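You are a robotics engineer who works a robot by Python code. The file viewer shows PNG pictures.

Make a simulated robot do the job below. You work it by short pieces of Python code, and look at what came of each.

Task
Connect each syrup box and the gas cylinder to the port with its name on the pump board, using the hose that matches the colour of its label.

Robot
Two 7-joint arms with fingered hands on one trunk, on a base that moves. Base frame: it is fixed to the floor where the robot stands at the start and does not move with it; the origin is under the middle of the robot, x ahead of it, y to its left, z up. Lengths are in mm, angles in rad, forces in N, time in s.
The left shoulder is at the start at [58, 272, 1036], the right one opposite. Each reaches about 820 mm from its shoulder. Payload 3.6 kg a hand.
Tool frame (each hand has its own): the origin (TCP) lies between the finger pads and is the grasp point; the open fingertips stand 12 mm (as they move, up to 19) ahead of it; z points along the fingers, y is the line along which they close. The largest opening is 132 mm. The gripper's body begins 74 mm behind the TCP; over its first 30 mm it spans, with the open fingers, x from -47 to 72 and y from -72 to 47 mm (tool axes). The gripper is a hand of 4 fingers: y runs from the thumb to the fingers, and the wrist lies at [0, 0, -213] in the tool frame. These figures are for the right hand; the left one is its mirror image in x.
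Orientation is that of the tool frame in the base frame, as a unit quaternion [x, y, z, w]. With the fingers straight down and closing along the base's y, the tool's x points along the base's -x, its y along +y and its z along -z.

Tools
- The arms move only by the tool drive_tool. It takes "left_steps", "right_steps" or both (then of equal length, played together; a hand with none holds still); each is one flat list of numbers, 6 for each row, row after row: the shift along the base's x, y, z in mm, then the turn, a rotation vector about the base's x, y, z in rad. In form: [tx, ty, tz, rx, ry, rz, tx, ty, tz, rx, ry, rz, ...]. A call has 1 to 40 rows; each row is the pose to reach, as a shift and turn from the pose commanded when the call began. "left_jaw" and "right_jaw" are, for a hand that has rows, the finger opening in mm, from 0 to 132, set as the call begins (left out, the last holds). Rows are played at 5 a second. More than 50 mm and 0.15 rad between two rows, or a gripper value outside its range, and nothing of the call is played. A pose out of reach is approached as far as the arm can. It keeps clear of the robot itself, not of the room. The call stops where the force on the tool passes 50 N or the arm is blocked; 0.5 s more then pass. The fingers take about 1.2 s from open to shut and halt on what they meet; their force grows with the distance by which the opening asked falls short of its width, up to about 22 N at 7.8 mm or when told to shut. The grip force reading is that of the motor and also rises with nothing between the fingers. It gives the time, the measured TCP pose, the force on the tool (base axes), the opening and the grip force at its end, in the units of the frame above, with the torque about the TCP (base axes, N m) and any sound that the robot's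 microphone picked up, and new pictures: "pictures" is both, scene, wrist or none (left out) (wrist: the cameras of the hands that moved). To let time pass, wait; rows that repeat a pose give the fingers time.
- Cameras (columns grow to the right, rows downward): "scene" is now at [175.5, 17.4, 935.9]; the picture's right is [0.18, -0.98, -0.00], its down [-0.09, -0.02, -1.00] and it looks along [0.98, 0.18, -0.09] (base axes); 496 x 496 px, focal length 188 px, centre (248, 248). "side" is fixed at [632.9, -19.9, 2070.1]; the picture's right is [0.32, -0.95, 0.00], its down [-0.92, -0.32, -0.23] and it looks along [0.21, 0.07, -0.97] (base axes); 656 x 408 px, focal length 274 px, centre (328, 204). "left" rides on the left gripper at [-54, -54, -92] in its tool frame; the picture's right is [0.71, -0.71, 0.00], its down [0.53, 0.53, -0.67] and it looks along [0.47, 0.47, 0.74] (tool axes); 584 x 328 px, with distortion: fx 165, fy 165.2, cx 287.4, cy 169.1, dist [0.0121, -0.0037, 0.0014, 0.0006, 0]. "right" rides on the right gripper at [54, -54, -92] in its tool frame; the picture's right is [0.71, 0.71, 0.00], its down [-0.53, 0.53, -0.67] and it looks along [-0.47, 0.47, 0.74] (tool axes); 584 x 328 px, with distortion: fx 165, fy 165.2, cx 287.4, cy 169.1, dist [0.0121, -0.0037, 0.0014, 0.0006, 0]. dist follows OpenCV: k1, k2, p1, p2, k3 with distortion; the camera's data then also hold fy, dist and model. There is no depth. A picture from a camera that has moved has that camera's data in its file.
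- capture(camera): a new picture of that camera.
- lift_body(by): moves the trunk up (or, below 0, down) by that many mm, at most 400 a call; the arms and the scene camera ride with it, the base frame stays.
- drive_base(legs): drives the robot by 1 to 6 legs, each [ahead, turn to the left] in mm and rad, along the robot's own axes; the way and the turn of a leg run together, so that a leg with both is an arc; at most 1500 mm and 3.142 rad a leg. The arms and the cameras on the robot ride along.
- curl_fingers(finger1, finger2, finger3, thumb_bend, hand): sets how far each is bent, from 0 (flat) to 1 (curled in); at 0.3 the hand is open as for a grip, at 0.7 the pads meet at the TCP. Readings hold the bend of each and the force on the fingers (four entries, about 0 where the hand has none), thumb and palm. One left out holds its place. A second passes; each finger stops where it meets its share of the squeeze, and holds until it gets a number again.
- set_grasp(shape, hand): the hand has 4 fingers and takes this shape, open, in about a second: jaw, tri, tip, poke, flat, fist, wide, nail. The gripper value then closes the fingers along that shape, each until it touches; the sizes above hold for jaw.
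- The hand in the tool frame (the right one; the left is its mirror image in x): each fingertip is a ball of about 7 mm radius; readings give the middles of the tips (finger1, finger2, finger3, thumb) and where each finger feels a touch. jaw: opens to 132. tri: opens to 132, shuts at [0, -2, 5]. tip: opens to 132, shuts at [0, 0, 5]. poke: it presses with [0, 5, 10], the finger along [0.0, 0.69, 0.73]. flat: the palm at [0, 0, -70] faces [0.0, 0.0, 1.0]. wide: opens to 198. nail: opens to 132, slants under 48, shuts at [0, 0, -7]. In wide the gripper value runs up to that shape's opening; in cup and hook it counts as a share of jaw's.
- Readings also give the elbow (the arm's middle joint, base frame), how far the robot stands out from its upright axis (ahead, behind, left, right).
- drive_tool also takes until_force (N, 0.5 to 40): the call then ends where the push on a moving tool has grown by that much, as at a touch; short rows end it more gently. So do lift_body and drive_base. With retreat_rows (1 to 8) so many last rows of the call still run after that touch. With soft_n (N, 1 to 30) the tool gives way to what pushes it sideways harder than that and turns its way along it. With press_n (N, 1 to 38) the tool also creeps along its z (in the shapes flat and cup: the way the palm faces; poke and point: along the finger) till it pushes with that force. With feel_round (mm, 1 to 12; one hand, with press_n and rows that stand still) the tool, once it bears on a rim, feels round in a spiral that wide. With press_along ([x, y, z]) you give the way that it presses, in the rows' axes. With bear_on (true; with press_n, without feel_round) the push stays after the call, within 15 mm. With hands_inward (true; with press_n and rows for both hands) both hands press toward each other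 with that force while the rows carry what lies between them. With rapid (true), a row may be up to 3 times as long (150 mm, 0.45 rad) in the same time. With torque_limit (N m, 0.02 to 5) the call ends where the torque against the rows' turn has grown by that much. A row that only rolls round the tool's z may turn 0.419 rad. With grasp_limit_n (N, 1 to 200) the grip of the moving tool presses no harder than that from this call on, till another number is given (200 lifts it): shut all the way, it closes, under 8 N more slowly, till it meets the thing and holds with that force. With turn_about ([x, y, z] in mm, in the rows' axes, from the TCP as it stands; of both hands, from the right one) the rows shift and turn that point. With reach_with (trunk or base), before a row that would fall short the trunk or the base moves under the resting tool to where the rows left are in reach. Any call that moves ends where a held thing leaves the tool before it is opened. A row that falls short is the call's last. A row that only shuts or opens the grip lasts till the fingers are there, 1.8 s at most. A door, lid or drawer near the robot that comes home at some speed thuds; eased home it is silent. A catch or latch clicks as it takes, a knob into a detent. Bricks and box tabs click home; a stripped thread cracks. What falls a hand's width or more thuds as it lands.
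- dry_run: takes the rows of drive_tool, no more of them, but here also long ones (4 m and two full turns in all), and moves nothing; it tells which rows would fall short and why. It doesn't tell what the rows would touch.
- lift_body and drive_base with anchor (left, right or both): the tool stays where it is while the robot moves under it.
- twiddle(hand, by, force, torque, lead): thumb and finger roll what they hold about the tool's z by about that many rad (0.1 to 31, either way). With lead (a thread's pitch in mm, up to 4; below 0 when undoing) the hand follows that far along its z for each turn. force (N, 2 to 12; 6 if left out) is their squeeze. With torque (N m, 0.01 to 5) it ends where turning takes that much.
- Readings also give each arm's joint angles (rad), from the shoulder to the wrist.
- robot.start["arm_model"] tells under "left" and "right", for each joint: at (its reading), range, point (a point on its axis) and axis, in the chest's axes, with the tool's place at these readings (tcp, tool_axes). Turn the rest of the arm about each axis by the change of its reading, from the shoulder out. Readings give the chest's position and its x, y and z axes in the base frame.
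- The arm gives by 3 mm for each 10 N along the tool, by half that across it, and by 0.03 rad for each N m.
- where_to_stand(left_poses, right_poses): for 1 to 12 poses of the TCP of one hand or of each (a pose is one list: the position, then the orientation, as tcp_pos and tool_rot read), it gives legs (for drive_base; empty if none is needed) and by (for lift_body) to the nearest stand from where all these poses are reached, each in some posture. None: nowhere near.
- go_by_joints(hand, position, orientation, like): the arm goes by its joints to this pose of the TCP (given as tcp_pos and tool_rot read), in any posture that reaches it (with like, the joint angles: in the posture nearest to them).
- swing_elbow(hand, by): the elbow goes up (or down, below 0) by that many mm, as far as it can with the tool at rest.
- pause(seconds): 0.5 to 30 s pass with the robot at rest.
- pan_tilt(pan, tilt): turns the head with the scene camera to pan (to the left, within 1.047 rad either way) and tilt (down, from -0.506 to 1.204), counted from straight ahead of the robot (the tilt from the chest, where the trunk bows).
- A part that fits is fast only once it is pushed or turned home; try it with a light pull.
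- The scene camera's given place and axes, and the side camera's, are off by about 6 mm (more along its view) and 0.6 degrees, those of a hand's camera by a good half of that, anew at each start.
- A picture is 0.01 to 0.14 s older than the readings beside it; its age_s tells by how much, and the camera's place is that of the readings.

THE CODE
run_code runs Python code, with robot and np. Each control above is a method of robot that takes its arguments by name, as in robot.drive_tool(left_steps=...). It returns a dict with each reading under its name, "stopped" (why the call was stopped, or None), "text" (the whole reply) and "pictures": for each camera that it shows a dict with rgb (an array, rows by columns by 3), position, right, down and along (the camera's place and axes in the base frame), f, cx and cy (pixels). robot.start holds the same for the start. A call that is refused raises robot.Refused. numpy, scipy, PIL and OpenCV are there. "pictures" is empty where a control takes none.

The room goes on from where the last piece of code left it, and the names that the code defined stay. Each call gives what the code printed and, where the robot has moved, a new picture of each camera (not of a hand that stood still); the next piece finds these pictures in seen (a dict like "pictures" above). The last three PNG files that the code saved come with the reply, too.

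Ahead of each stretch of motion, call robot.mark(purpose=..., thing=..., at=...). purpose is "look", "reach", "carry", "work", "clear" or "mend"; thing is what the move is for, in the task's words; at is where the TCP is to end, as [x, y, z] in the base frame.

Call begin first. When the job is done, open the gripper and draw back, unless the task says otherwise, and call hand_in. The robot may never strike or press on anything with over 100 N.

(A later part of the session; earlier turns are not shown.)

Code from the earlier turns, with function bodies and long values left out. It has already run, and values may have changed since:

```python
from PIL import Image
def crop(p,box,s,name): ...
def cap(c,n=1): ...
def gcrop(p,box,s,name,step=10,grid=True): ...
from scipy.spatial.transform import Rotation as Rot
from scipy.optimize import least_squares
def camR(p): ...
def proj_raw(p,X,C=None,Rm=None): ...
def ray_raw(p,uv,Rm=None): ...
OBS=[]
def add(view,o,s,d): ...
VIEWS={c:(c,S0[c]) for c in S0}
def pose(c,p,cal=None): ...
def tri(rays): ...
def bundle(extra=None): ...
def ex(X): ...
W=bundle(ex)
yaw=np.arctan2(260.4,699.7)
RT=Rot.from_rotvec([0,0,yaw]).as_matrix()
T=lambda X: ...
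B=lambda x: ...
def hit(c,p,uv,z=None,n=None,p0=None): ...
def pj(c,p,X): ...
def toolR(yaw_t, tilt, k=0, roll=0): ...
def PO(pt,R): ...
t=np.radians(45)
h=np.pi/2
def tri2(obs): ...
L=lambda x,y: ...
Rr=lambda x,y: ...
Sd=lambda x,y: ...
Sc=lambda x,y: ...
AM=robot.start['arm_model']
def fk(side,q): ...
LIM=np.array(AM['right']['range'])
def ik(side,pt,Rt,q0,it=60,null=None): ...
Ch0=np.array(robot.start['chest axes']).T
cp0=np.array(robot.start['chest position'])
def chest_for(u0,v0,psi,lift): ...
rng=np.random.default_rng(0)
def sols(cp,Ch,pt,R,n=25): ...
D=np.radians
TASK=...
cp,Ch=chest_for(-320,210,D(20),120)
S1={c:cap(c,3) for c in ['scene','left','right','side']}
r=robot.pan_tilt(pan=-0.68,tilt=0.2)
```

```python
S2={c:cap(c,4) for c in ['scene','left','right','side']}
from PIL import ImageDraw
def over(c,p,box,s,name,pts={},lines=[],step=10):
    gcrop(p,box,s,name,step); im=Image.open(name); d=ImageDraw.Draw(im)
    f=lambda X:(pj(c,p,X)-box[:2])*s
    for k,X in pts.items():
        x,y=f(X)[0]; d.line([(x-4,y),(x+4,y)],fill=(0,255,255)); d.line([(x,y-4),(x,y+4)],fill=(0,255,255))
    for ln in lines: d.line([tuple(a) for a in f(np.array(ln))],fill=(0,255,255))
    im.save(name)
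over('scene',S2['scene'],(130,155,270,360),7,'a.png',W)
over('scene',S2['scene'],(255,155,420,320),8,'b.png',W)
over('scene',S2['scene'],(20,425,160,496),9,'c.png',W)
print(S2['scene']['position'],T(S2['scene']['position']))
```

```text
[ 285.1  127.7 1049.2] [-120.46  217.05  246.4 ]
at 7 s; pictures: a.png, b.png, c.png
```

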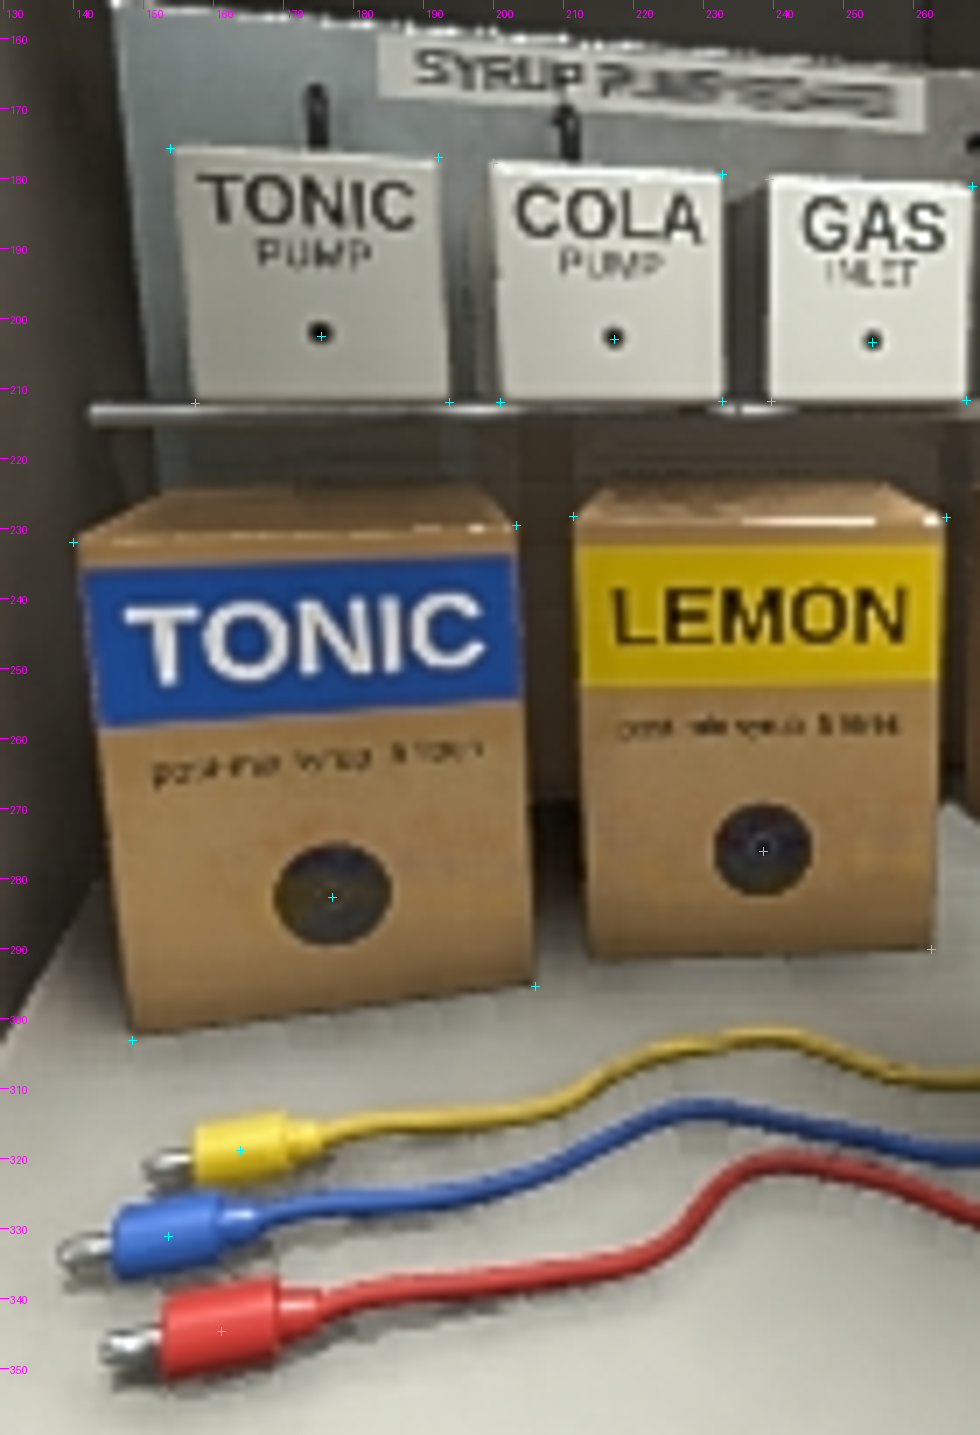

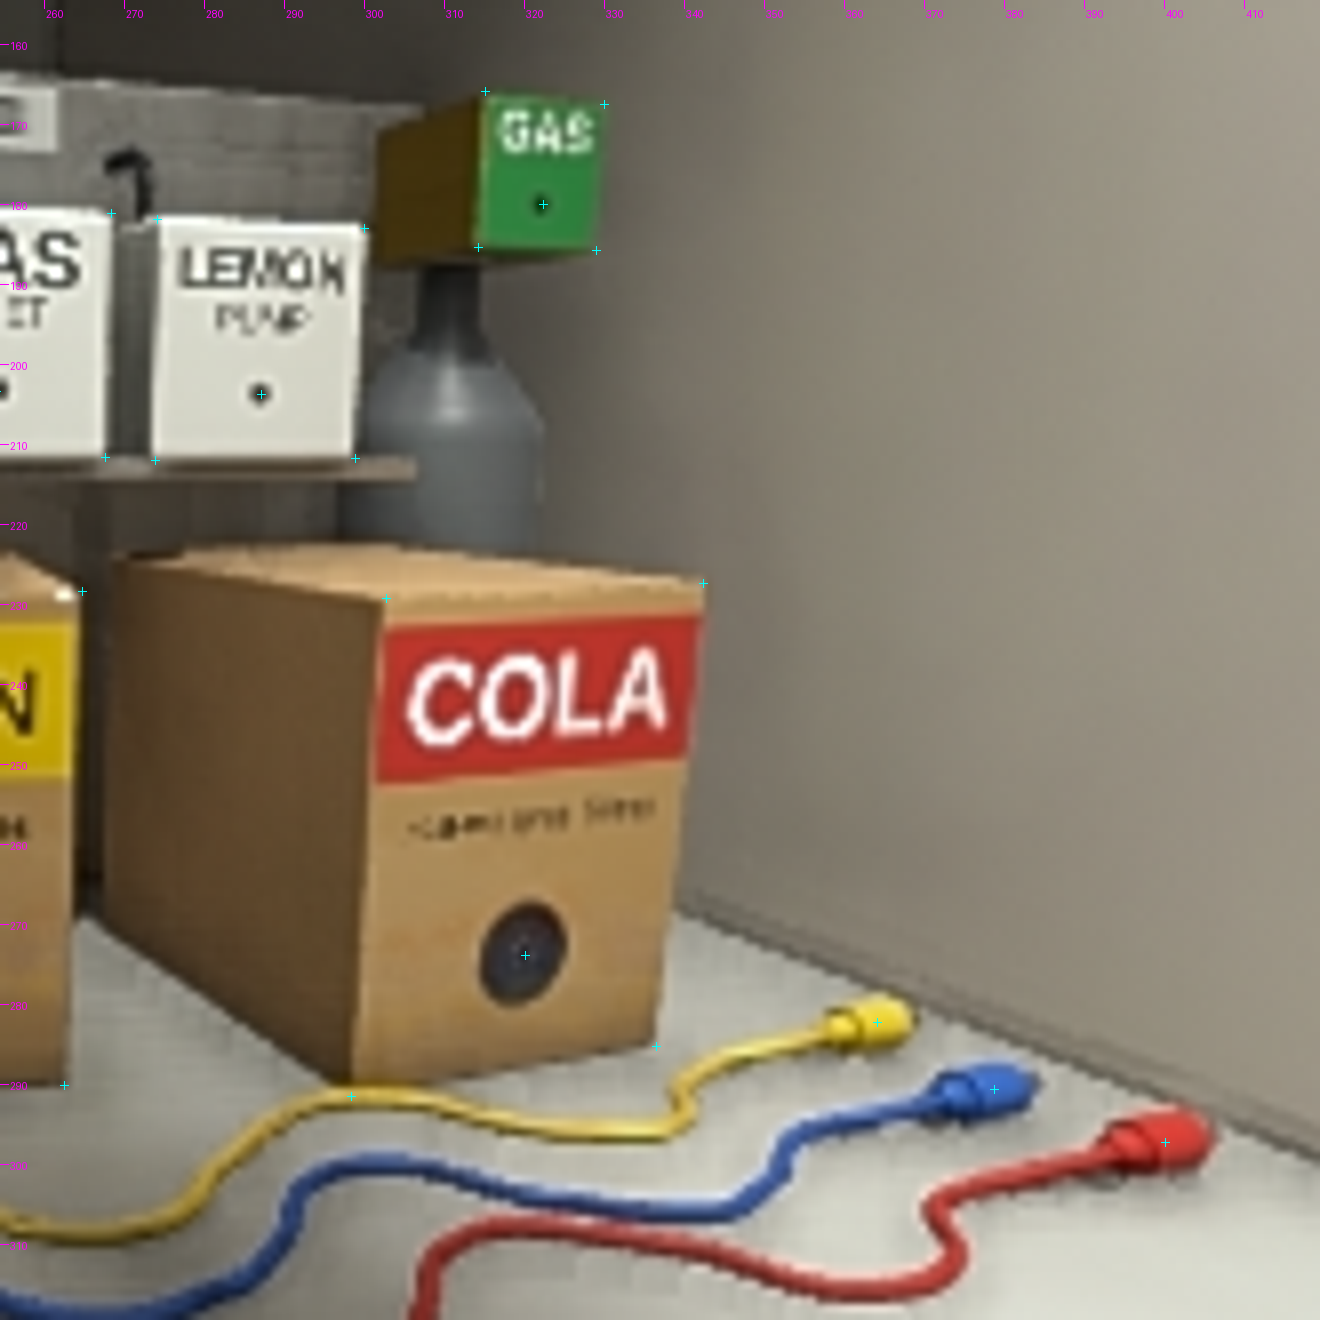

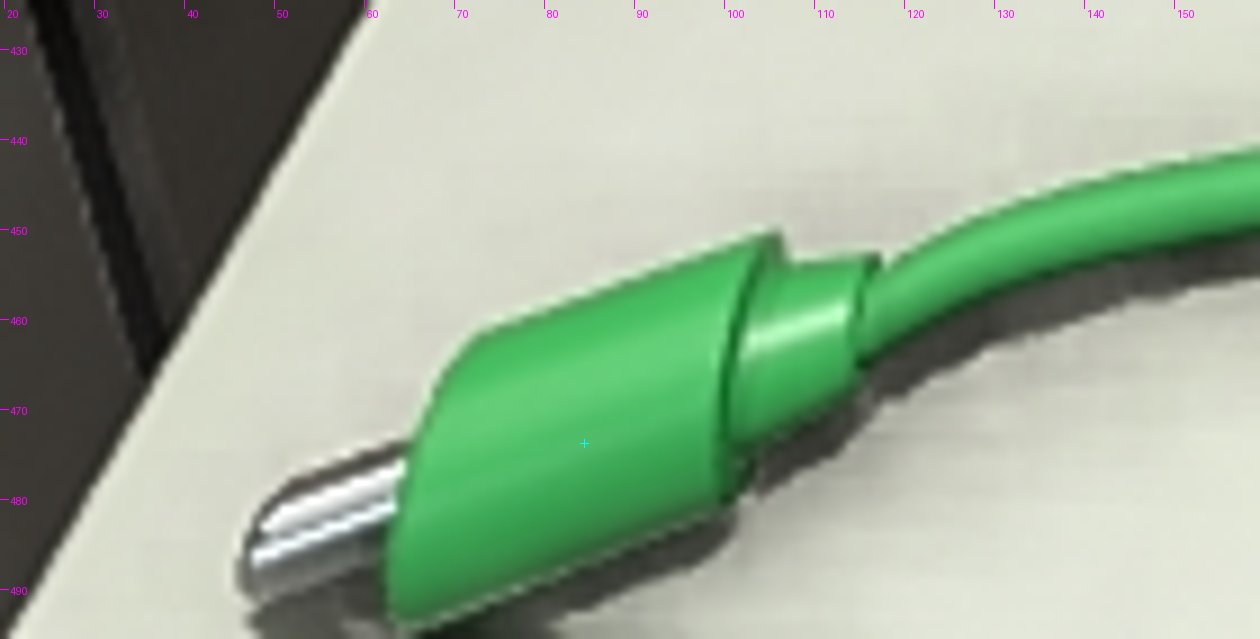

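```python
def darkc(p,uv,r=3.2):
    g=p['rgb'].astype(float).mean(2); uv=np.array(uv,float)
    for _ in range(3):
        u0,v0=int(uv[0]),int(uv[1]); R=int(r)+3
        vv,uu=np.mgrid[v0-R:v0+R+1,u0-R:u0+R+1]; sub=g[vv,uu]; d=np.hypot(uu+.5-uv[0],vv+.5-uv[1])
        bg=np.median(sub[(d>r)&(d<r+2)]); fg=np.percentile(sub[d<r*0.6],30 if r>5 else 0)
        w=np.clip((bg-sub)/(bg-fg),0,1); w[w<0.12]=0; w*=d<r
        uv=np.array([(w*(uu+.5)).sum(),(w*(vv+.5)).sum()])/w.sum()
    return uv,2*np.sqrt(w.sum()/np.pi)
VIEWS['s1']=('scene',S1['scene']);VIEWS['s2']=('scene',S2['scene'])
OBS[:]=[o for o in OBS if not(o[0]=='scene' and o[1] in('pT','pC','pG','pL','gas','bT','bL','bC'))]
for v in('scene','s1','s2'):
    p=VIEWS[v][1]
    for k in('pT','pC','pG','pL','gas','bT','bL','bC'):
        u=pj('scene',p,W[k])[0]; z=(W[k]-p['position'])@p['along']
        uv,dia=darkc(p,u,(26*188.5/z if k[0]=='b' else 3.0)); OBS.append((v,k,uv)); print(v,k,uv-u,round(dia*z/188.5,1))
add('s2',(130,155),7,dict(yL=(240,1149),uL=(167,1236),rL=(221,1327),bT_BL=(133,1036),bT_BR=(535,983),bL_BR=(931,950),bT_TL=(77,541),bT_TR=(515,525),bL_TL=(573,517),bL_TR=(945,517)))
add('s2',(255,155),8,dict(bC_TL=(386,598),bC_TR=(705,581),bC_BR=(656,1045),yR=(878,1021),uR=(995,1088),rR=(1168,1138)))
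add('s2',(20,425),9,dict(gL=(590,432)))
W=bundle(ex)
for k in 'pT pC pG pL gas bT bL bC yL uL rL gL yR uR rR gR bL_TL bL_TR bL_BR bC_TL bC_TR bC_BL bC_BR bT_TL bT_TR'.split(): print(k,T(W[k]))
def circ(c,d,r,n=40):
    d=d/np.linalg.norm(d); a=np.cross(d,[0,0,1.] if abs(d[2])<0.9 else [1.,0,0]);a/=np.linalg.norm(a);b=np.cross(d,a)
    t=np.linspace(0,2*np.pi,n); return c+r*(np.outer(np.cos(t),a)+np.outer(np.sin(t),b))
RB,LB,RP,LP=10.,30.,4.,14.
def pluglines(c,d):
    return [circ(c+d*LB/2,d,RB),circ(c-d*LB/2,d,RB),circ(c+d*(LB/2+LP),d,RP*0.6),circ(c+d*(LB/2+LP-3),d,RP),circ(c+d*LB/2,d,RP),circ(c-d*(LB/2+12),d,5)]
over('scene',S2['scene'],(20,425,160,496),9,'c.png',{},pluglines(W['gL'],RT@[0.03,1,0]))
```

```text
scene pT [-0.08  0.02] 8.8
scene pC [0.08 0.03] 8.7
scene pG [0.05 0.03] 8.6
scene pL [0.1  0.14] 8.3
scene gas [-0.34  0.19] 8.5
scene bT [ 0.18 -0.02] 39.7
scene bL [-0.02 -0.12] 37.7
scene bC [-0.36  0.07] 37.7
s1 pT [-0.11 -0.22] 8.6
s1 pC [ 0.05 -0.12] 8.6
s1 pG [ 0.05 -0.15] 8.8
s1 pL [-0.04 -0.15] 8.5
s1 gas [-0.2   0.15] 7.6
s1 bT [-0.02 -0.04] 40.4
s1 bL [-0.    0.16] 39.1
s1 bC [-0.23 -0.02] 37.3
s2 pT [-0.17 -0.48] 8.1
s2 pC [ 0.01 -0.23] 7.9
s2 pG [ 0.09 -0.3 ] 7.8
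s2 pL [-0.13 -0.11] 7.6
s2 gas [-0.42  0.05] 6.7
s2 bT [ 0.08 -0.38] 40.5
s2 bL [-0.01 -0.01] 38.8
s2 bC [-0.41 -0.23] 34.7
rms 0.451672254687074 {'scene': array([-4.24,  3.42, -9.47, -8.25,  1.62, -4.03]), 'side': array([-2.27, -2.03,  0.02, -2.51,  2.12, -3.21]), 'left': array([ 1.6 , -0.43, -0.24, -1.08,  1.22,  2.62]), 'right': array([-1.99,  1.13,  0.2 , -3.88, -2.11,  3.29])}
pT [458.71 248.33 257.81]
pC [460.06 128.99 257.7 ]
pG [461.32   9.07 257.66]
pL [ 458.85 -109.85  257.57]
gas [ 496.14 -275.84  346.78]
bT [381.93 255.67  46.21]
bL [380.52  84.97  46.02]
bC [ 324.81 -159.04   45.99]
yL [273.57 281.01   9.88]
uL [235.3  295.99   9.61]
rL [191.76 277.73   9.3 ]
gL [ 34.76 324.28   9.59]
yR [ 299.06 -313.8     9.71]
uR [ 237.93 -298.73    9.76]
rR [ 190.29 -315.37    9.73]
gR [  48.96 -270.3     9.62]
bL_TL [398.24 157.15 187.68]
bL_TR [365.08  11.72 186.65]
bL_BR [365.59  13.53  -1.73]
bC_TL [320.07 -83.73 186.17]
bC_TR [ 331.09 -232.72  186.64]
bC_BL [323.59 -85.    -1.31]
bC_BR [ 327.89 -230.94   -1.74]
bT_TL [381.97 329.66 185.91]
bT_TR [382.65 180.94 186.69]
at 7 s; pictures: c.png
```

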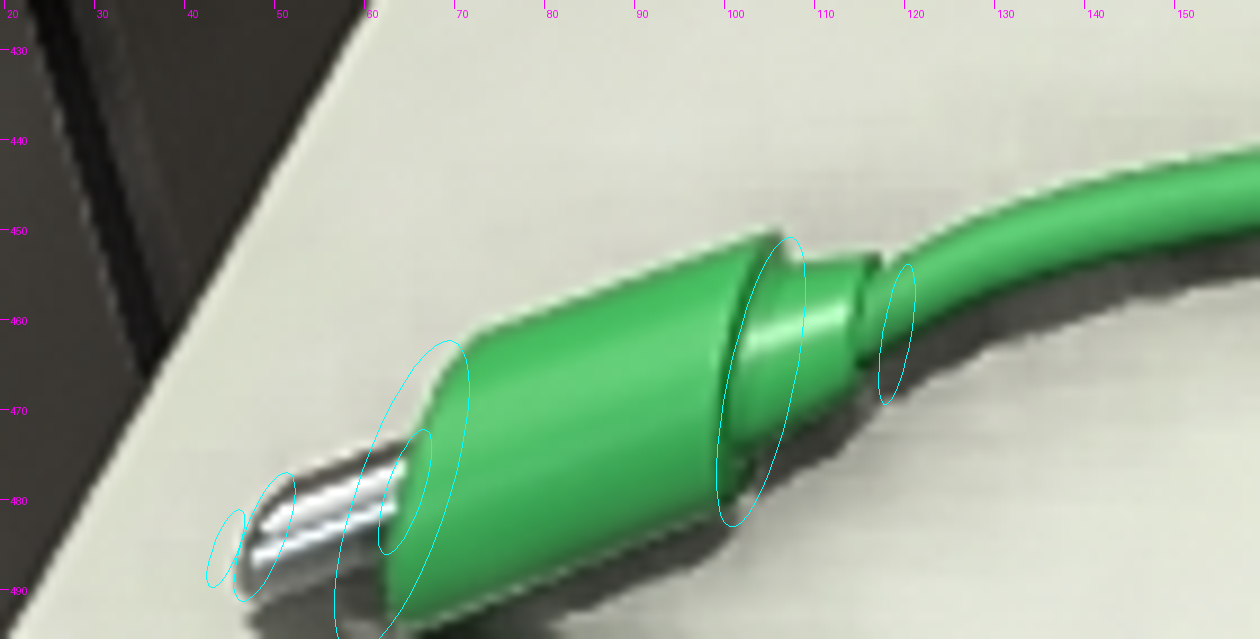

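```python
LB=27.5;LP=13.
robot.mark(purpose='reach',thing='left plug of the yellow hose',at=list(W['yL']))
r=robot.curl_fingers(finger1=1.0,finger3=1.0,finger2=0.58,thumb_bend=0.58,hand='right')
def show(r):
    print('stopped',r['stopped'],'| t',r['time_s'])
    print(' tcp(T)',T(r['right_tcp_pos']),'F(T)',np.array(r['right_contact_force'])@RT,'tq(T)',np.array(r['right_ft_torque'])@RT,'elbow(T)',T(r['right_elbow']).round())
    print(' q',np.array(r['right_joint angles']),'w',r['right_grip_width'],'gf',r['right_grasp_force'],r['right_shape'],'bend',r['right_bend'],'ff',r['right_finger forces'])
    print(' tips',r['right_fingertips'])
    known=('time_s','left_','right_tcp','right_tool','right_contact','right_ft','right_gri','right_gra','right_shape','right_bend','right_finger forces','right_fingertips','right_joint','right_elbow','trunk','robot x','stands','chest','head')
    for l in r['text'].split('\n'):
        if not l.startswith(known): print(' >>',l)
show(r)
gcrop(cap('scene',2),(140,0,280,80),8,'a.png')
```

```text
stopped None | t 9.4
 tcp(T) [207.6  200.59 527.4 ] F(T) [ 0.95 -0.03  1.1 ] tq(T) [0.01 0.01 0.01] elbow(T) [ 44.  11. 596.]
 q [ 2.5   0.76 -1.91  0.83 -0.71  2.02  2.14] w 14.6 gf 0.1 fingers bend [0.73, 0.57, 0.73, 0.57] ff [0.0, 0.0, 0.1, 0.0, 0.0, 0.0]
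 tips [[6.2, -0.5, 0.0], [-0.2, 28.9, 4.8], [-5.0, -0.1, -0.2], [-0.6, -29.4, 5.4]]
 >> right_mean force: [-0.05, 0.04, -0.04]
at 9 s; pictures: scene, right, side, a.png
```

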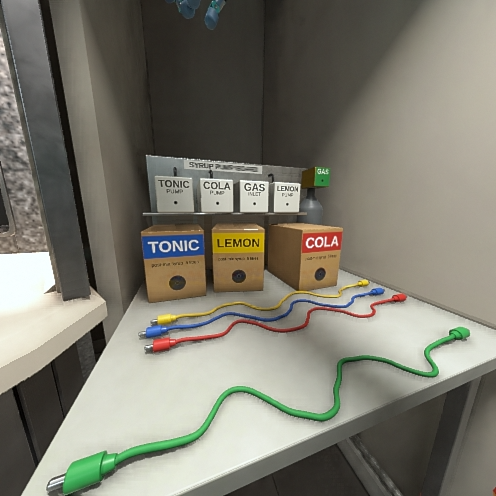

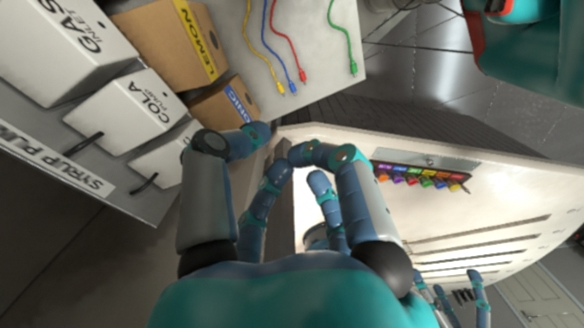

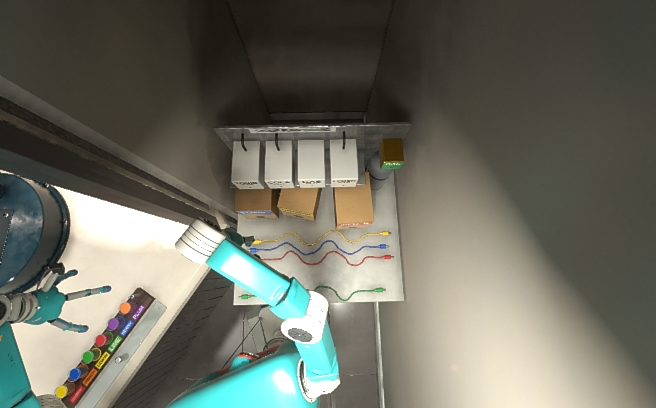

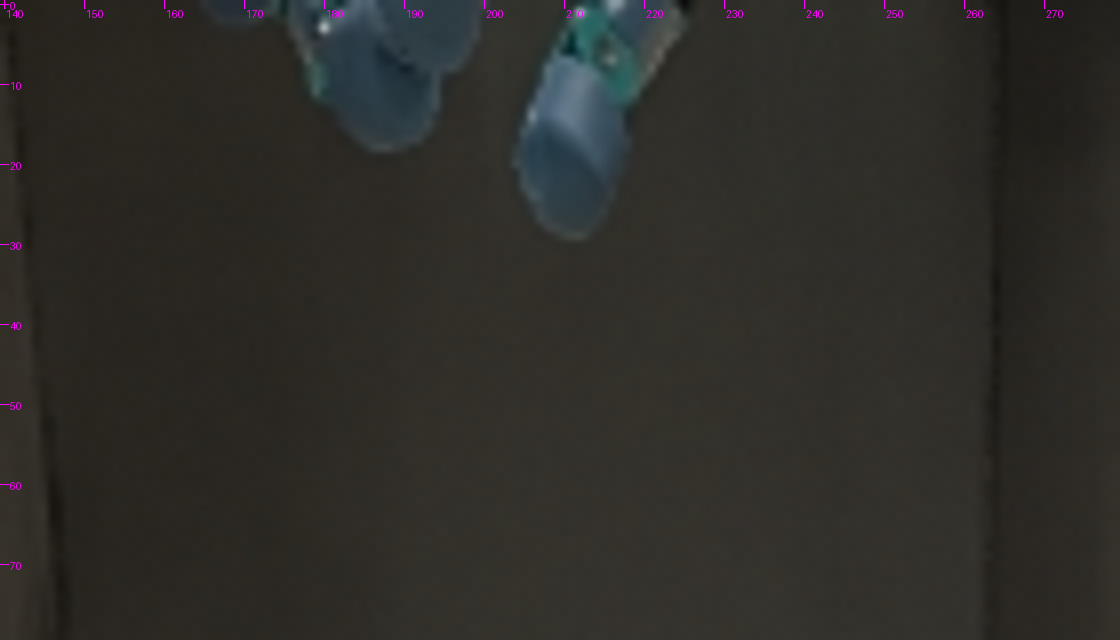

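```python
r=robot.curl_fingers(finger3=0.6,hand='right'); show(r)
r=robot.curl_fingers(finger1=1.0,hand='right'); show(r)
gcrop(cap('right',2),(150,80,430,300),5,'a.png')
```

```text
stopped None | t 10.7
 tcp(T) [207.8  200.83 527.3 ] F(T) [ 0.   0.  -0.4] tq(T) [ 0.   -0.02 -0.03] elbow(T) [ 44.  11. 596.]
 q [ 2.5   0.76 -1.91  0.83 -0.71  2.02  2.14] w 31.9 gf 0.1 fingers bend [0.93, 0.57, 0.6, 0.57] ff [0.1, 0.0, 0.0, 0.0, 0.1, 0.0]
 tips [[-18.1, -0.5, -27.1], [-0.4, 28.2, 4.6], [-23.3, 0.0, 5.2], [0.4, -28.0, 5.6]]
 >> right_mean force: [0.25, 0.37, -0.08]
stopped None | t 11.7
 tcp(T) [207.74 200.96 527.3 ] F(T) [ 0.33  0.31 -0.4 ] tq(T) [-0.01  0.   -0.01] elbow(T) [ 44.  11. 596.]
 q [ 2.5   0.76 -1.91  0.83 -0.71  2.02  2.14] w 40.2 gf 0.0 fingers bend [1.0, 0.57, 0.6, 0.57] ff [0.0, 0.0, 0.0, 0.1, 0.1, 0.0]
 tips [[-16.2, -0.1, -40.0], [-0.4, 28.2, 4.6], [-23.3, 0.0, 5.2], [0.4, -28.0, 5.6]]
 >> right_mean force: [-0.13, -0.21, -0.12]
at 12 s; pictures: scene, right, side, a.png
```

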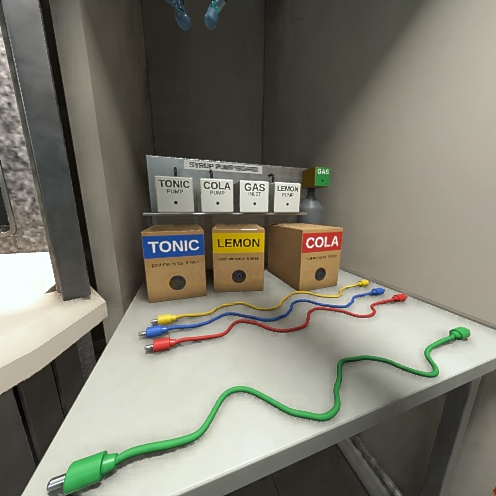

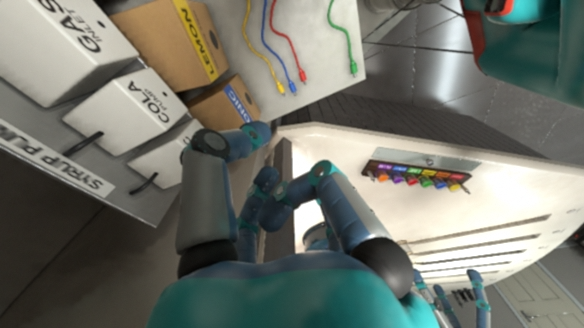

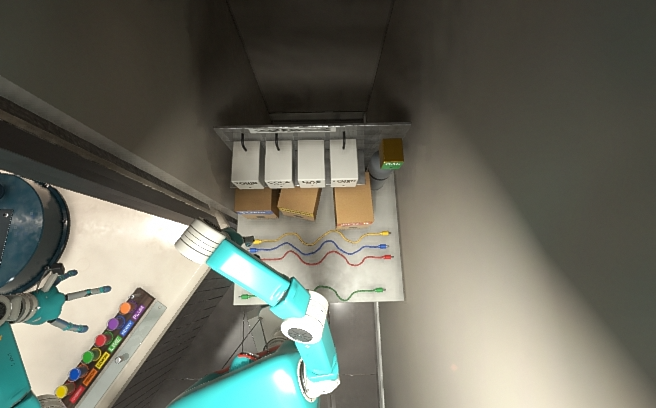

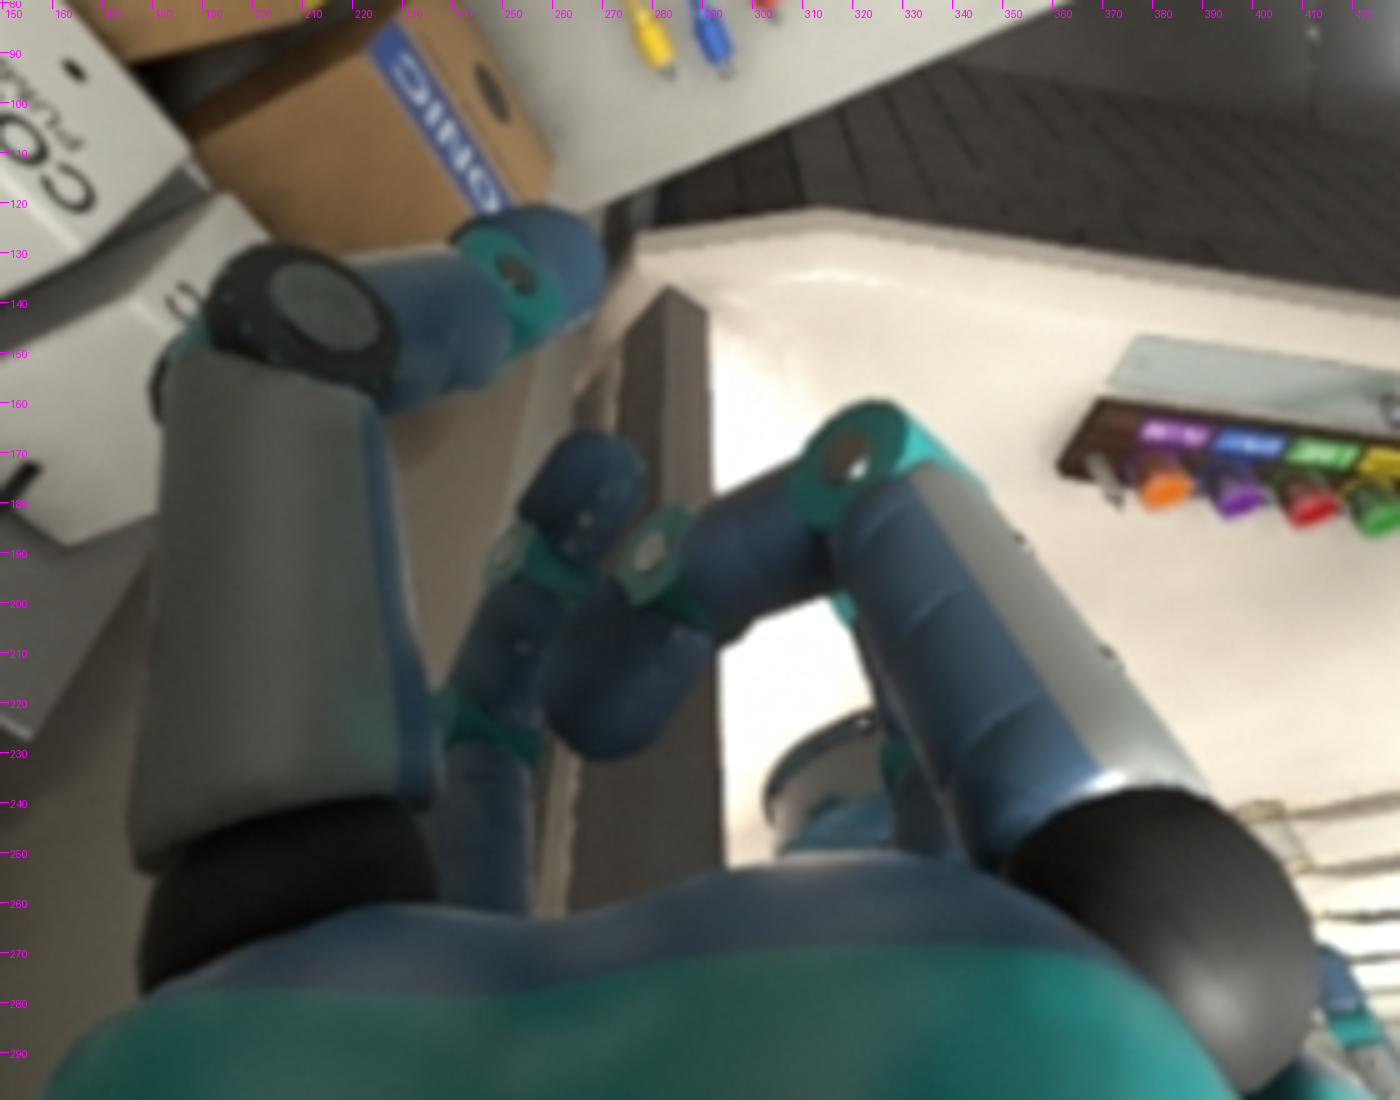

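```python
Pc=cap('right',2)
def tool_of(r): return np.array(r['right_tcp_pos']),Rot.from_quat(r['right_tool_rot']).as_matrix()
def in_tool_plane(p,r,uv,axis,val):
    C,Rm=pose('right',p); d=ray_raw(p,uv,Rm); t,Rt=tool_of(r); C=Rt.T@(C-t); d=Rt.T@d
    return C+d*(val-C[axis])/d[axis]
print('f1 curled PIP,DIP',in_tool_plane(Pc,r,(319.6,171.4),1,-6),in_tool_plane(Pc,r,(280.4,190.6),1,-6))
print('f1 open PIP,DIP',in_tool_plane(Pc,r,(394.8,135.8),1,-6),in_tool_plane(Pc,r,(389.5,92),1,-6))
print('thumb .57 PIP,DIP',in_tool_plane(Pc,r,(215,140.4),0,7),in_tool_plane(Pc,r,(253.4,134.6),0,6))
r=robot.set_grasp(shape='poke',hand='right'); show(r)
gcrop(cap('right',2),(130,60,450,300),4,'a.png')
```

```text
f1 curled PIP,DIP [ 23.55  -6.   -33.87] [ -4.22  -6.   -29.1 ]
f1 open PIP,DIP [ 56.15  -6.   -39.97] [ 65.97  -6.   -14.27]
thumb .57 PIP,DIP [  7.   -50.62 -37.67] [  6.   -36.02 -14.47]
stopped None | t 13.3
 tcp(T) [207.77 201.06 527.4 ] F(T) [-0.44 -0.05  0.8 ] tq(T) [ 0.01 -0.03 -0.01] elbow(T) [ 44.  11. 596.]
 q [ 2.5   0.76 -1.91  0.83 -0.71  2.02  2.14] w 0.0 gf 0.1 poke bend [0.78, 0.77, 0.77, 0.71] ff [0.0, 0.0, 0.0, 0.0, 0.1, 0.0]
 tips [[17.0, 0.6, -25.2], [-0.1, 17.2, -25.6], [-16.7, 0.1, -25.9], [0.1, 0.3, 6.7]]
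at 13 s; pictures: scene, right, side, a.png
```

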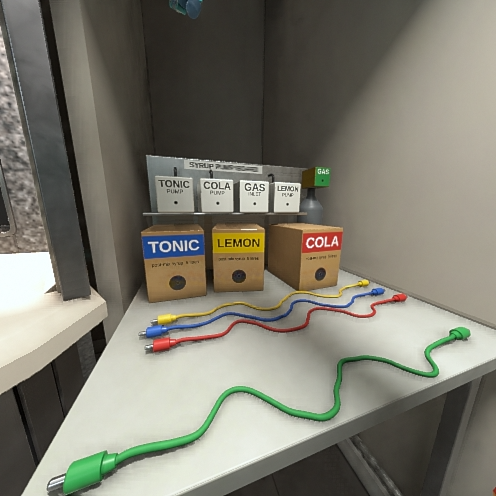

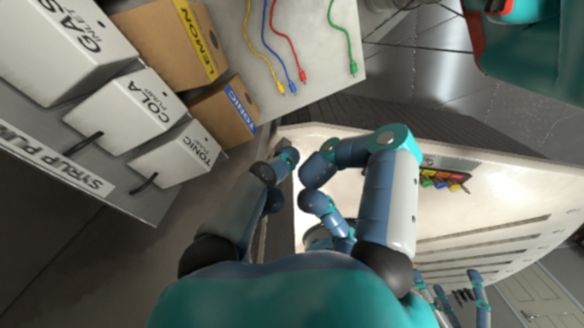

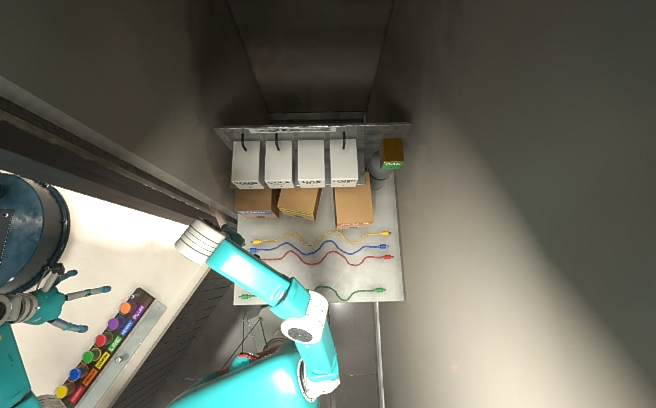

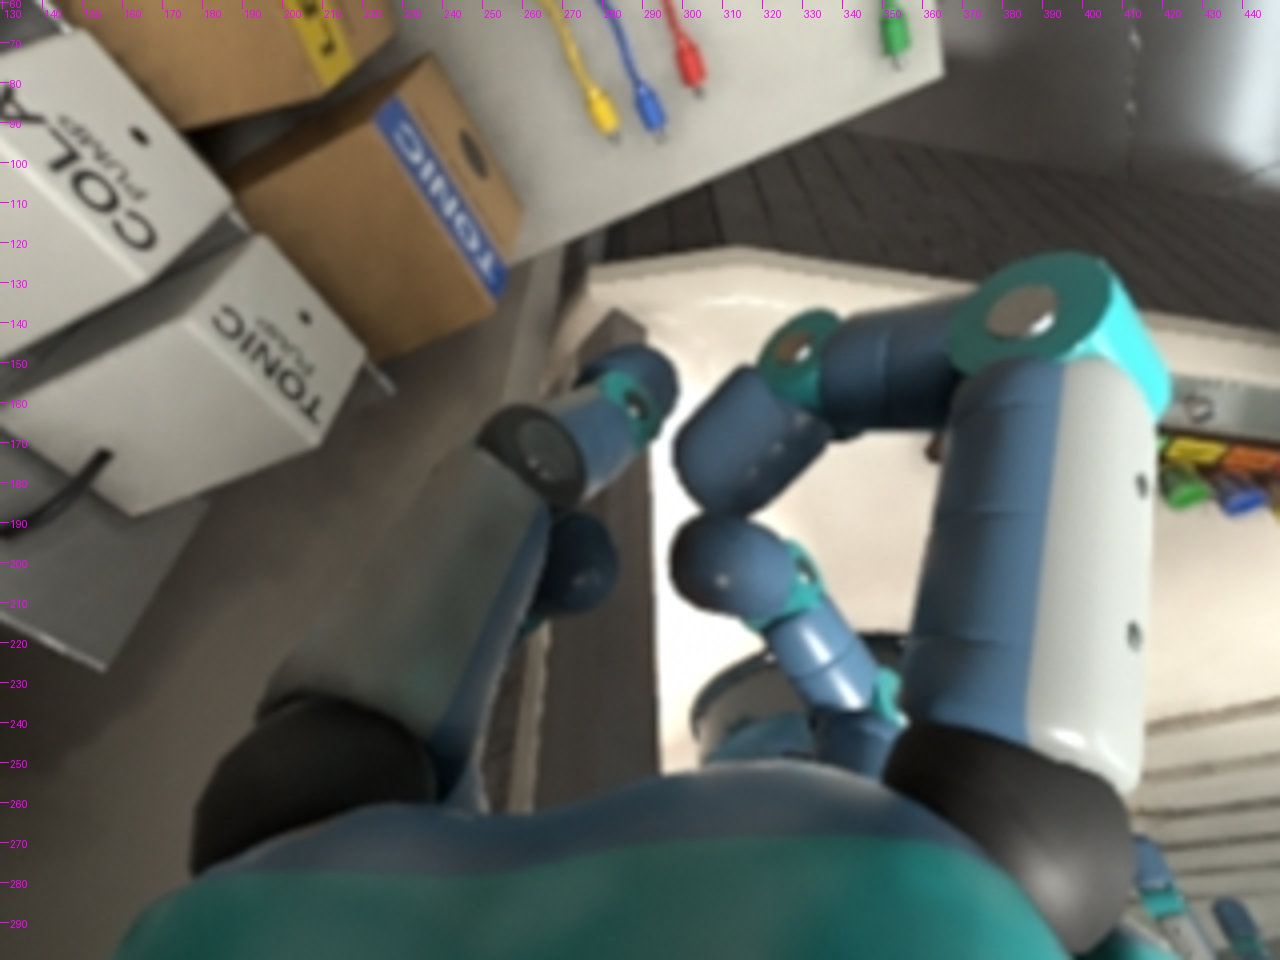

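```python
Pp=cap('right',2)
print('poke f1 PIP,DIP',in_tool_plane(Pp,r,(130+1021/4,60+312/4),1,-6),in_tool_plane(Pp,r,(130+794/4,60+346/4),1,-6))
r=robot.curl_fingers(finger1=0.55,thumb_bend=0.55,hand='right'); show(r)
```

```text
poke f1 PIP,DIP [ 53.51  -6.   -38.13] [ 31.62  -6.   -20.96]
stopped None | t 14.6
 tcp(T) [207.77 201.06 527.3 ] F(T) [-0.04 -1.26  0.6 ] tq(T) [-0.04  0.    0.  ] elbow(T) [ 44.  11. 596.]
 q [ 2.5   0.76 -1.91  0.83 -0.71  2.02  2.14] w 30.9 gf 0.1 fingers bend [0.75, 0.76, 0.77, 0.34] ff [0.0, 0.0, 0.0, 0.0, 0.0, 0.0]
 tips [[13.9, 0.1, -16.3], [-0.2, 19.9, -26.6], [-19.4, -0.7, -27.3], [0.1, -35.3, 9.1]]
 >> right_mean force: [0.18, -0.19, 0.14]
at 15 s; pictures: scene, right, side
```

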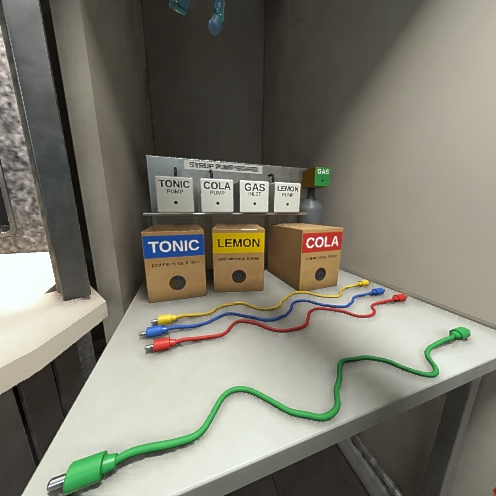

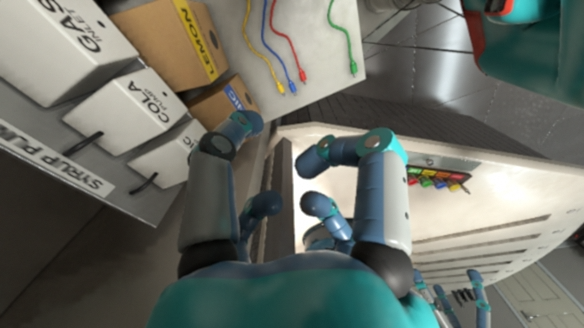

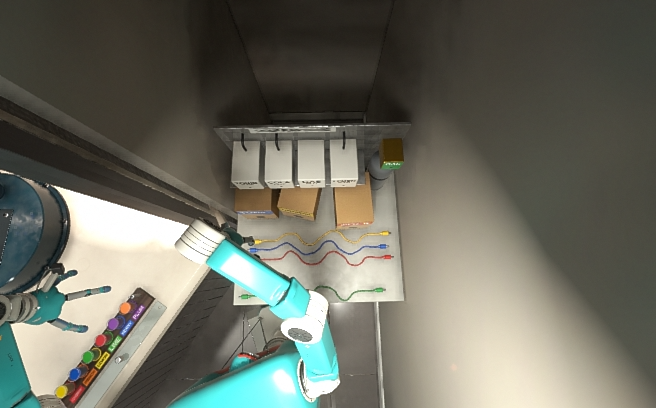

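```python
r=robot.curl_fingers(finger1=0.3,thumb_bend=0.3,hand='right'); show(r)
```

```text
stopped None | t 15.9
 tcp(T) [207.77 201.06 527.3 ] F(T) [-0.5   0.08 -0.6 ] tq(T) [-0.    0.02  0.03] elbow(T) [ 44.  11. 596.]
 q [ 2.5   0.76 -1.91  0.83 -0.71  2.02  2.14] w 69.1 gf 0.0 fingers bend [0.53, 0.76, 0.77, 0.3] ff [0.0, 0.0, 0.0, 0.0, 0.1, 0.0]
 tips [[36.6, 0.0, -0.4], [-0.2, 19.9, -26.6], [-19.4, -0.7, -27.3], [0.0, -74.4, 5.5]]
 >> right_mean force: [-0.01, -0.09, 0.23]
at 16 s; pictures: scene, right, side
```

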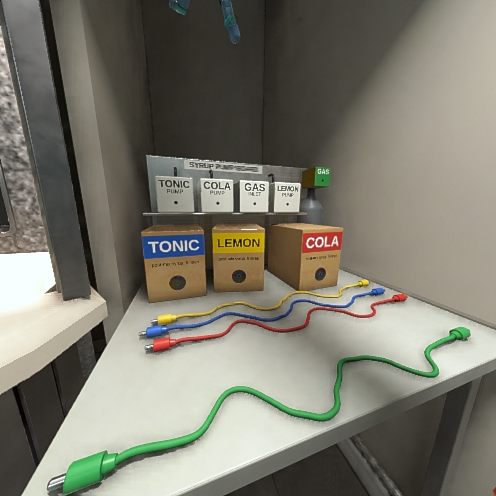

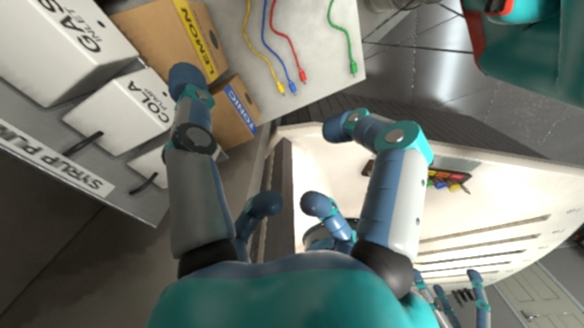

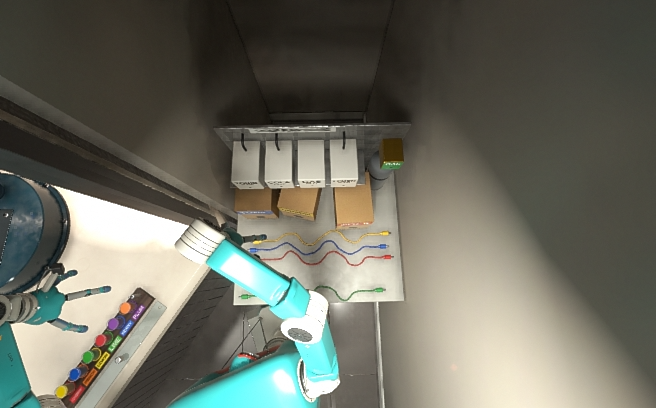

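```python
r=robot.pause(seconds=0.5); show(r)
r=robot.curl_fingers(finger1=0.3,thumb_bend=0.55,hand='right'); show(r)
```

```text
stopped None | t 16.4
 tcp(T) [208.28 201.83 527.7 ] F(T) [ 0.38 -0.99 -0.2 ] tq(T) [ 0.01 -0.03 -0.01] elbow(T) [ 44.  11. 596.]
 q [ 2.5   0.76 -1.91  0.83 -0.71  2.02  2.14] w 71.2 gf 0.1 fingers bend [0.49, 0.76, 0.77, 0.3] ff [0.1, 0.0, 0.0, 0.0, 0.1, 0.1]
 tips [[43.5, 0.0, 2.7], [-0.2, 19.9, -26.6], [-19.4, -0.7, -27.3], [0.0, -74.4, 5.5]]
 >> right_mean force: [-0.05, 0.24, 0.42]
stopped None | t 17.7
 tcp(T) [208.28 201.83 527.7 ] F(T) [-0.06  0.13 -0.7 ] tq(T) [ 0.03 -0.   -0.02] elbow(T) [ 44.  11. 596.]
 q [ 2.5   0.76 -1.91  0.83 -0.71  2.02  2.14] w 52.0 gf 0.0 fingers bend [0.38, 0.76, 0.77, 0.55] ff [0.0, 0.0, 0.0, 0.0, 0.1, 0.0]
 tips [[59.4, 0.0, 6.8], [-0.2, 19.9, -26.6], [-19.4, -0.7, -27.3], [-0.2, -32.5, 6.1]]
 >> right_mean force: [-0.03, 0.08, -0.06]
at 18 s; pictures: scene, right, side
```

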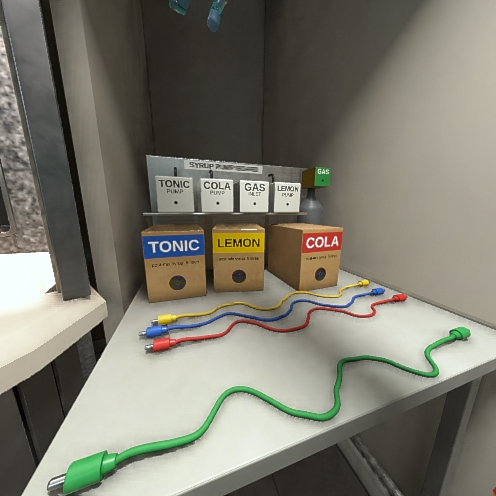

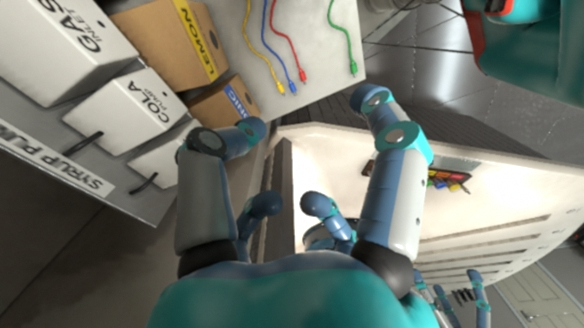

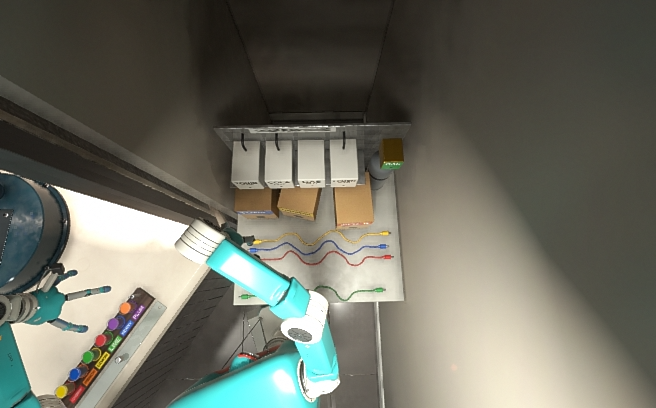

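```python
PT=np.array([11.5,-11.5,5.5])   # pinch point, tool frame
TH=D(32)
def gR(yw,th=None,roll=0): return toolR(yw,TH if th is None else th,0.5,roll)
def wp2pose(w):
    R=gR(w[3],w[4],w[5]); return B(w[:3])-R.apply(PT),R
last=r
def cur_wp(r,yaw_hint):
    t,Rt=tool_of(r); R=Rot.from_matrix(Rt); p=T(t+Rt@PT)
    s=least_squares(lambda a:np.r_[(gR(a[0],a[1],a[2])*R.inv()).as_rotvec(),1e-4*(a[0]-yaw_hint)],[yaw_hint,TH,0])
    return np.r_[p,s.x]
from scipy.interpolate import PchipInterpolator
def plan(wps,step=35,ang=0.12,ease=True):
    wps=np.array(wps,float); ps=[wp2pose(w) for w in wps]
    seg=[max(np.linalg.norm(ps[i+1][0]-ps[i][0])/step,np.linalg.norm(wps[i+1,3:]-wps[i,3:])/ang,1e-3) for i in range(len(wps)-1)]
    s=np.r_[0,np.cumsum(seg)]; f=PchipInterpolator(s,wps) if len(wps)>2 else (lambda x:wps[0]+np.outer(x/s[-1],wps[1]-wps[0]))
    ss=np.linspace(0,s[-1],300); ww=f(ss); pp=[wp2pose(w) for w in ww]
    c=np.r_[0,np.cumsum([max(np.linalg.norm(pp[i+1][0]-pp[i][0])/step,(pp[i+1][1]*pp[i][1].inv()).magnitude()/ang,1e-9) for i in range(299)])]
    n=int(np.ceil(c[-1]))
    wt=np.ones(n) if (not ease or n<3) else np.r_[0.4,np.ones(n-1),0.6,0.25]
    u=np.cumsum(wt)/wt.sum()*c[-1]
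    return f(np.interp(u,c,ss))
def rows_of(ws,t0,R0):
    out=[]
    for w in ws:
        p,R=wp2pose(w); out+=list(p-t0)+list((R*R0.inv()).as_rotvec())
    return [float(x) for x in out]
def sim(ws,r):
    Ch=np.array(r['chest axes']).T; Ch=Rot.from_matrix(Ch).as_matrix(); cp=np.array(r['chest position']); q=np.array(r['right_joint angles']); out=[]
    for w in ws:
        p,R=wp2pose(w); q,e=ik('right',Ch.T@(p-cp),Ch.T@R.as_matrix(),q); pts=fk('right',q)[2]
        out.append((q,e,T(Ch@pts[3]+cp),T(Ch@pts[5]+cp)))
    return out
def simshow(ws,r,every=5):
    o=sim(ws,r)
    for i,(q,e,el,wr) in enumerate(o):
        if i%every==0 or i==len(o)-1 or e>2e-3: print(i,ws[i][:3].round(),q,'err%.3f'%e,'elbow',el.round(),'wrist',wr.round())
    return o
CMD=None
def go(ws,resync=False,**kw):
    global last,CMD,WP
    ws=list(ws)
    if CMD is None or resync:
        t,Rt=tool_of(last); CMD=(t,Rot.from_matrix(Rt))
    while ws:
        n=0
        while n<min(40,len(ws)) and (wp2pose(ws[n])[1]*CMD[1].inv()).magnitude()<3.0: n+=1
        last=robot.drive_tool(right_steps=rows_of(ws[:n],*CMD),**kw)
        if last['stopped']: CMD=None; break
        CMD=wp2pose(ws[n-1]); WP=np.array(ws[n-1]); ws=ws[n:]
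    show(last); w=cur_wp(last,WP[3]); print(' pinch',w[:3],'ypr deg',np.degrees(w[3:])); return last
def dry(ws):
    t,Rt=tool_of(last); ws=list(ws); k=int(np.ceil(len(ws)/40)); ws=ws[::-1][::k][::-1]
    print(robot.dry_run(right_steps=rows_of(ws,t,Rot.from_matrix(Rt)))['text'])
WP=cur_wp(last,D(246-360)); print(WP[:3],np.degrees(WP[3:]))
ws=plan([WP,[235,240,300,D(0),D(18),0],[273,278,85,D(90),TH,0]],step=35,ang=0.13)
print(len(ws)); o=simshow(ws,last); dry(ws)
```

```text
[201.63 186.98 522.21] [-114.09    0.05   -0.1 ]
30
0 [202. 188. 517.] [ 2.49  0.76 -1.9   0.85 -0.72  2.01  2.1 ] err0.000 elbow [ 45.  12. 596.] wrist [209. 205. 736.]
5 [211. 206. 452.] [ 2.4   0.79 -1.82  1.12 -0.83  1.89  1.63] err0.000 elbow [ 64.   5. 580.] wrist [201. 244. 668.]
10 [222. 222. 382.] [ 2.31  0.85 -1.75  1.44 -1.01  1.69  1.2 ] err0.000 elbow [ 83. -12. 562.] wrist [175. 261. 592.]
15 [234. 239. 306.] [ 2.19  0.94 -1.71  1.76 -1.26  1.42  0.8 ] err0.000 elbow [105. -42. 534.] wrist [153. 243. 510.]
20 [248. 254. 225.] [ 1.98  1.06 -1.71  1.96 -1.53  1.09  0.32] err0.000 elbow [129. -81. 485.] wrist [163. 199. 420.]
25 [263. 270. 137.] [ 1.7   1.09 -1.71  1.86 -1.52  0.73 -0.51] err0.000 elbow [ 149. -106.  416.] wrist [221. 158. 321.]
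29 [273. 278.  85.] [ 1.47  1.02 -1.6   1.63 -1.23  0.71 -1.26] err0.000 elbow [ 160. -100.  356.] wrist [273. 148. 262.]
right hand would fall short: row 26, 27, 28, 29, 30 (row 26: joint 3, 7 at its end (1 is at the shoulder); short by 5.0 mm and 1.71 rad; another posture of the arm reaches the last pose; with reach_with the robot looks for a place from which the rows are in reach)
right fingertips at the last pose, as now bent (base frame): [[664.0, 356.0, 900.0], [661.0, 286.0, 899.0], [635.0, 277.0, 899.0], [610.0, 318.0, 890.0]]
at 18 s; pictures: scene, side
```

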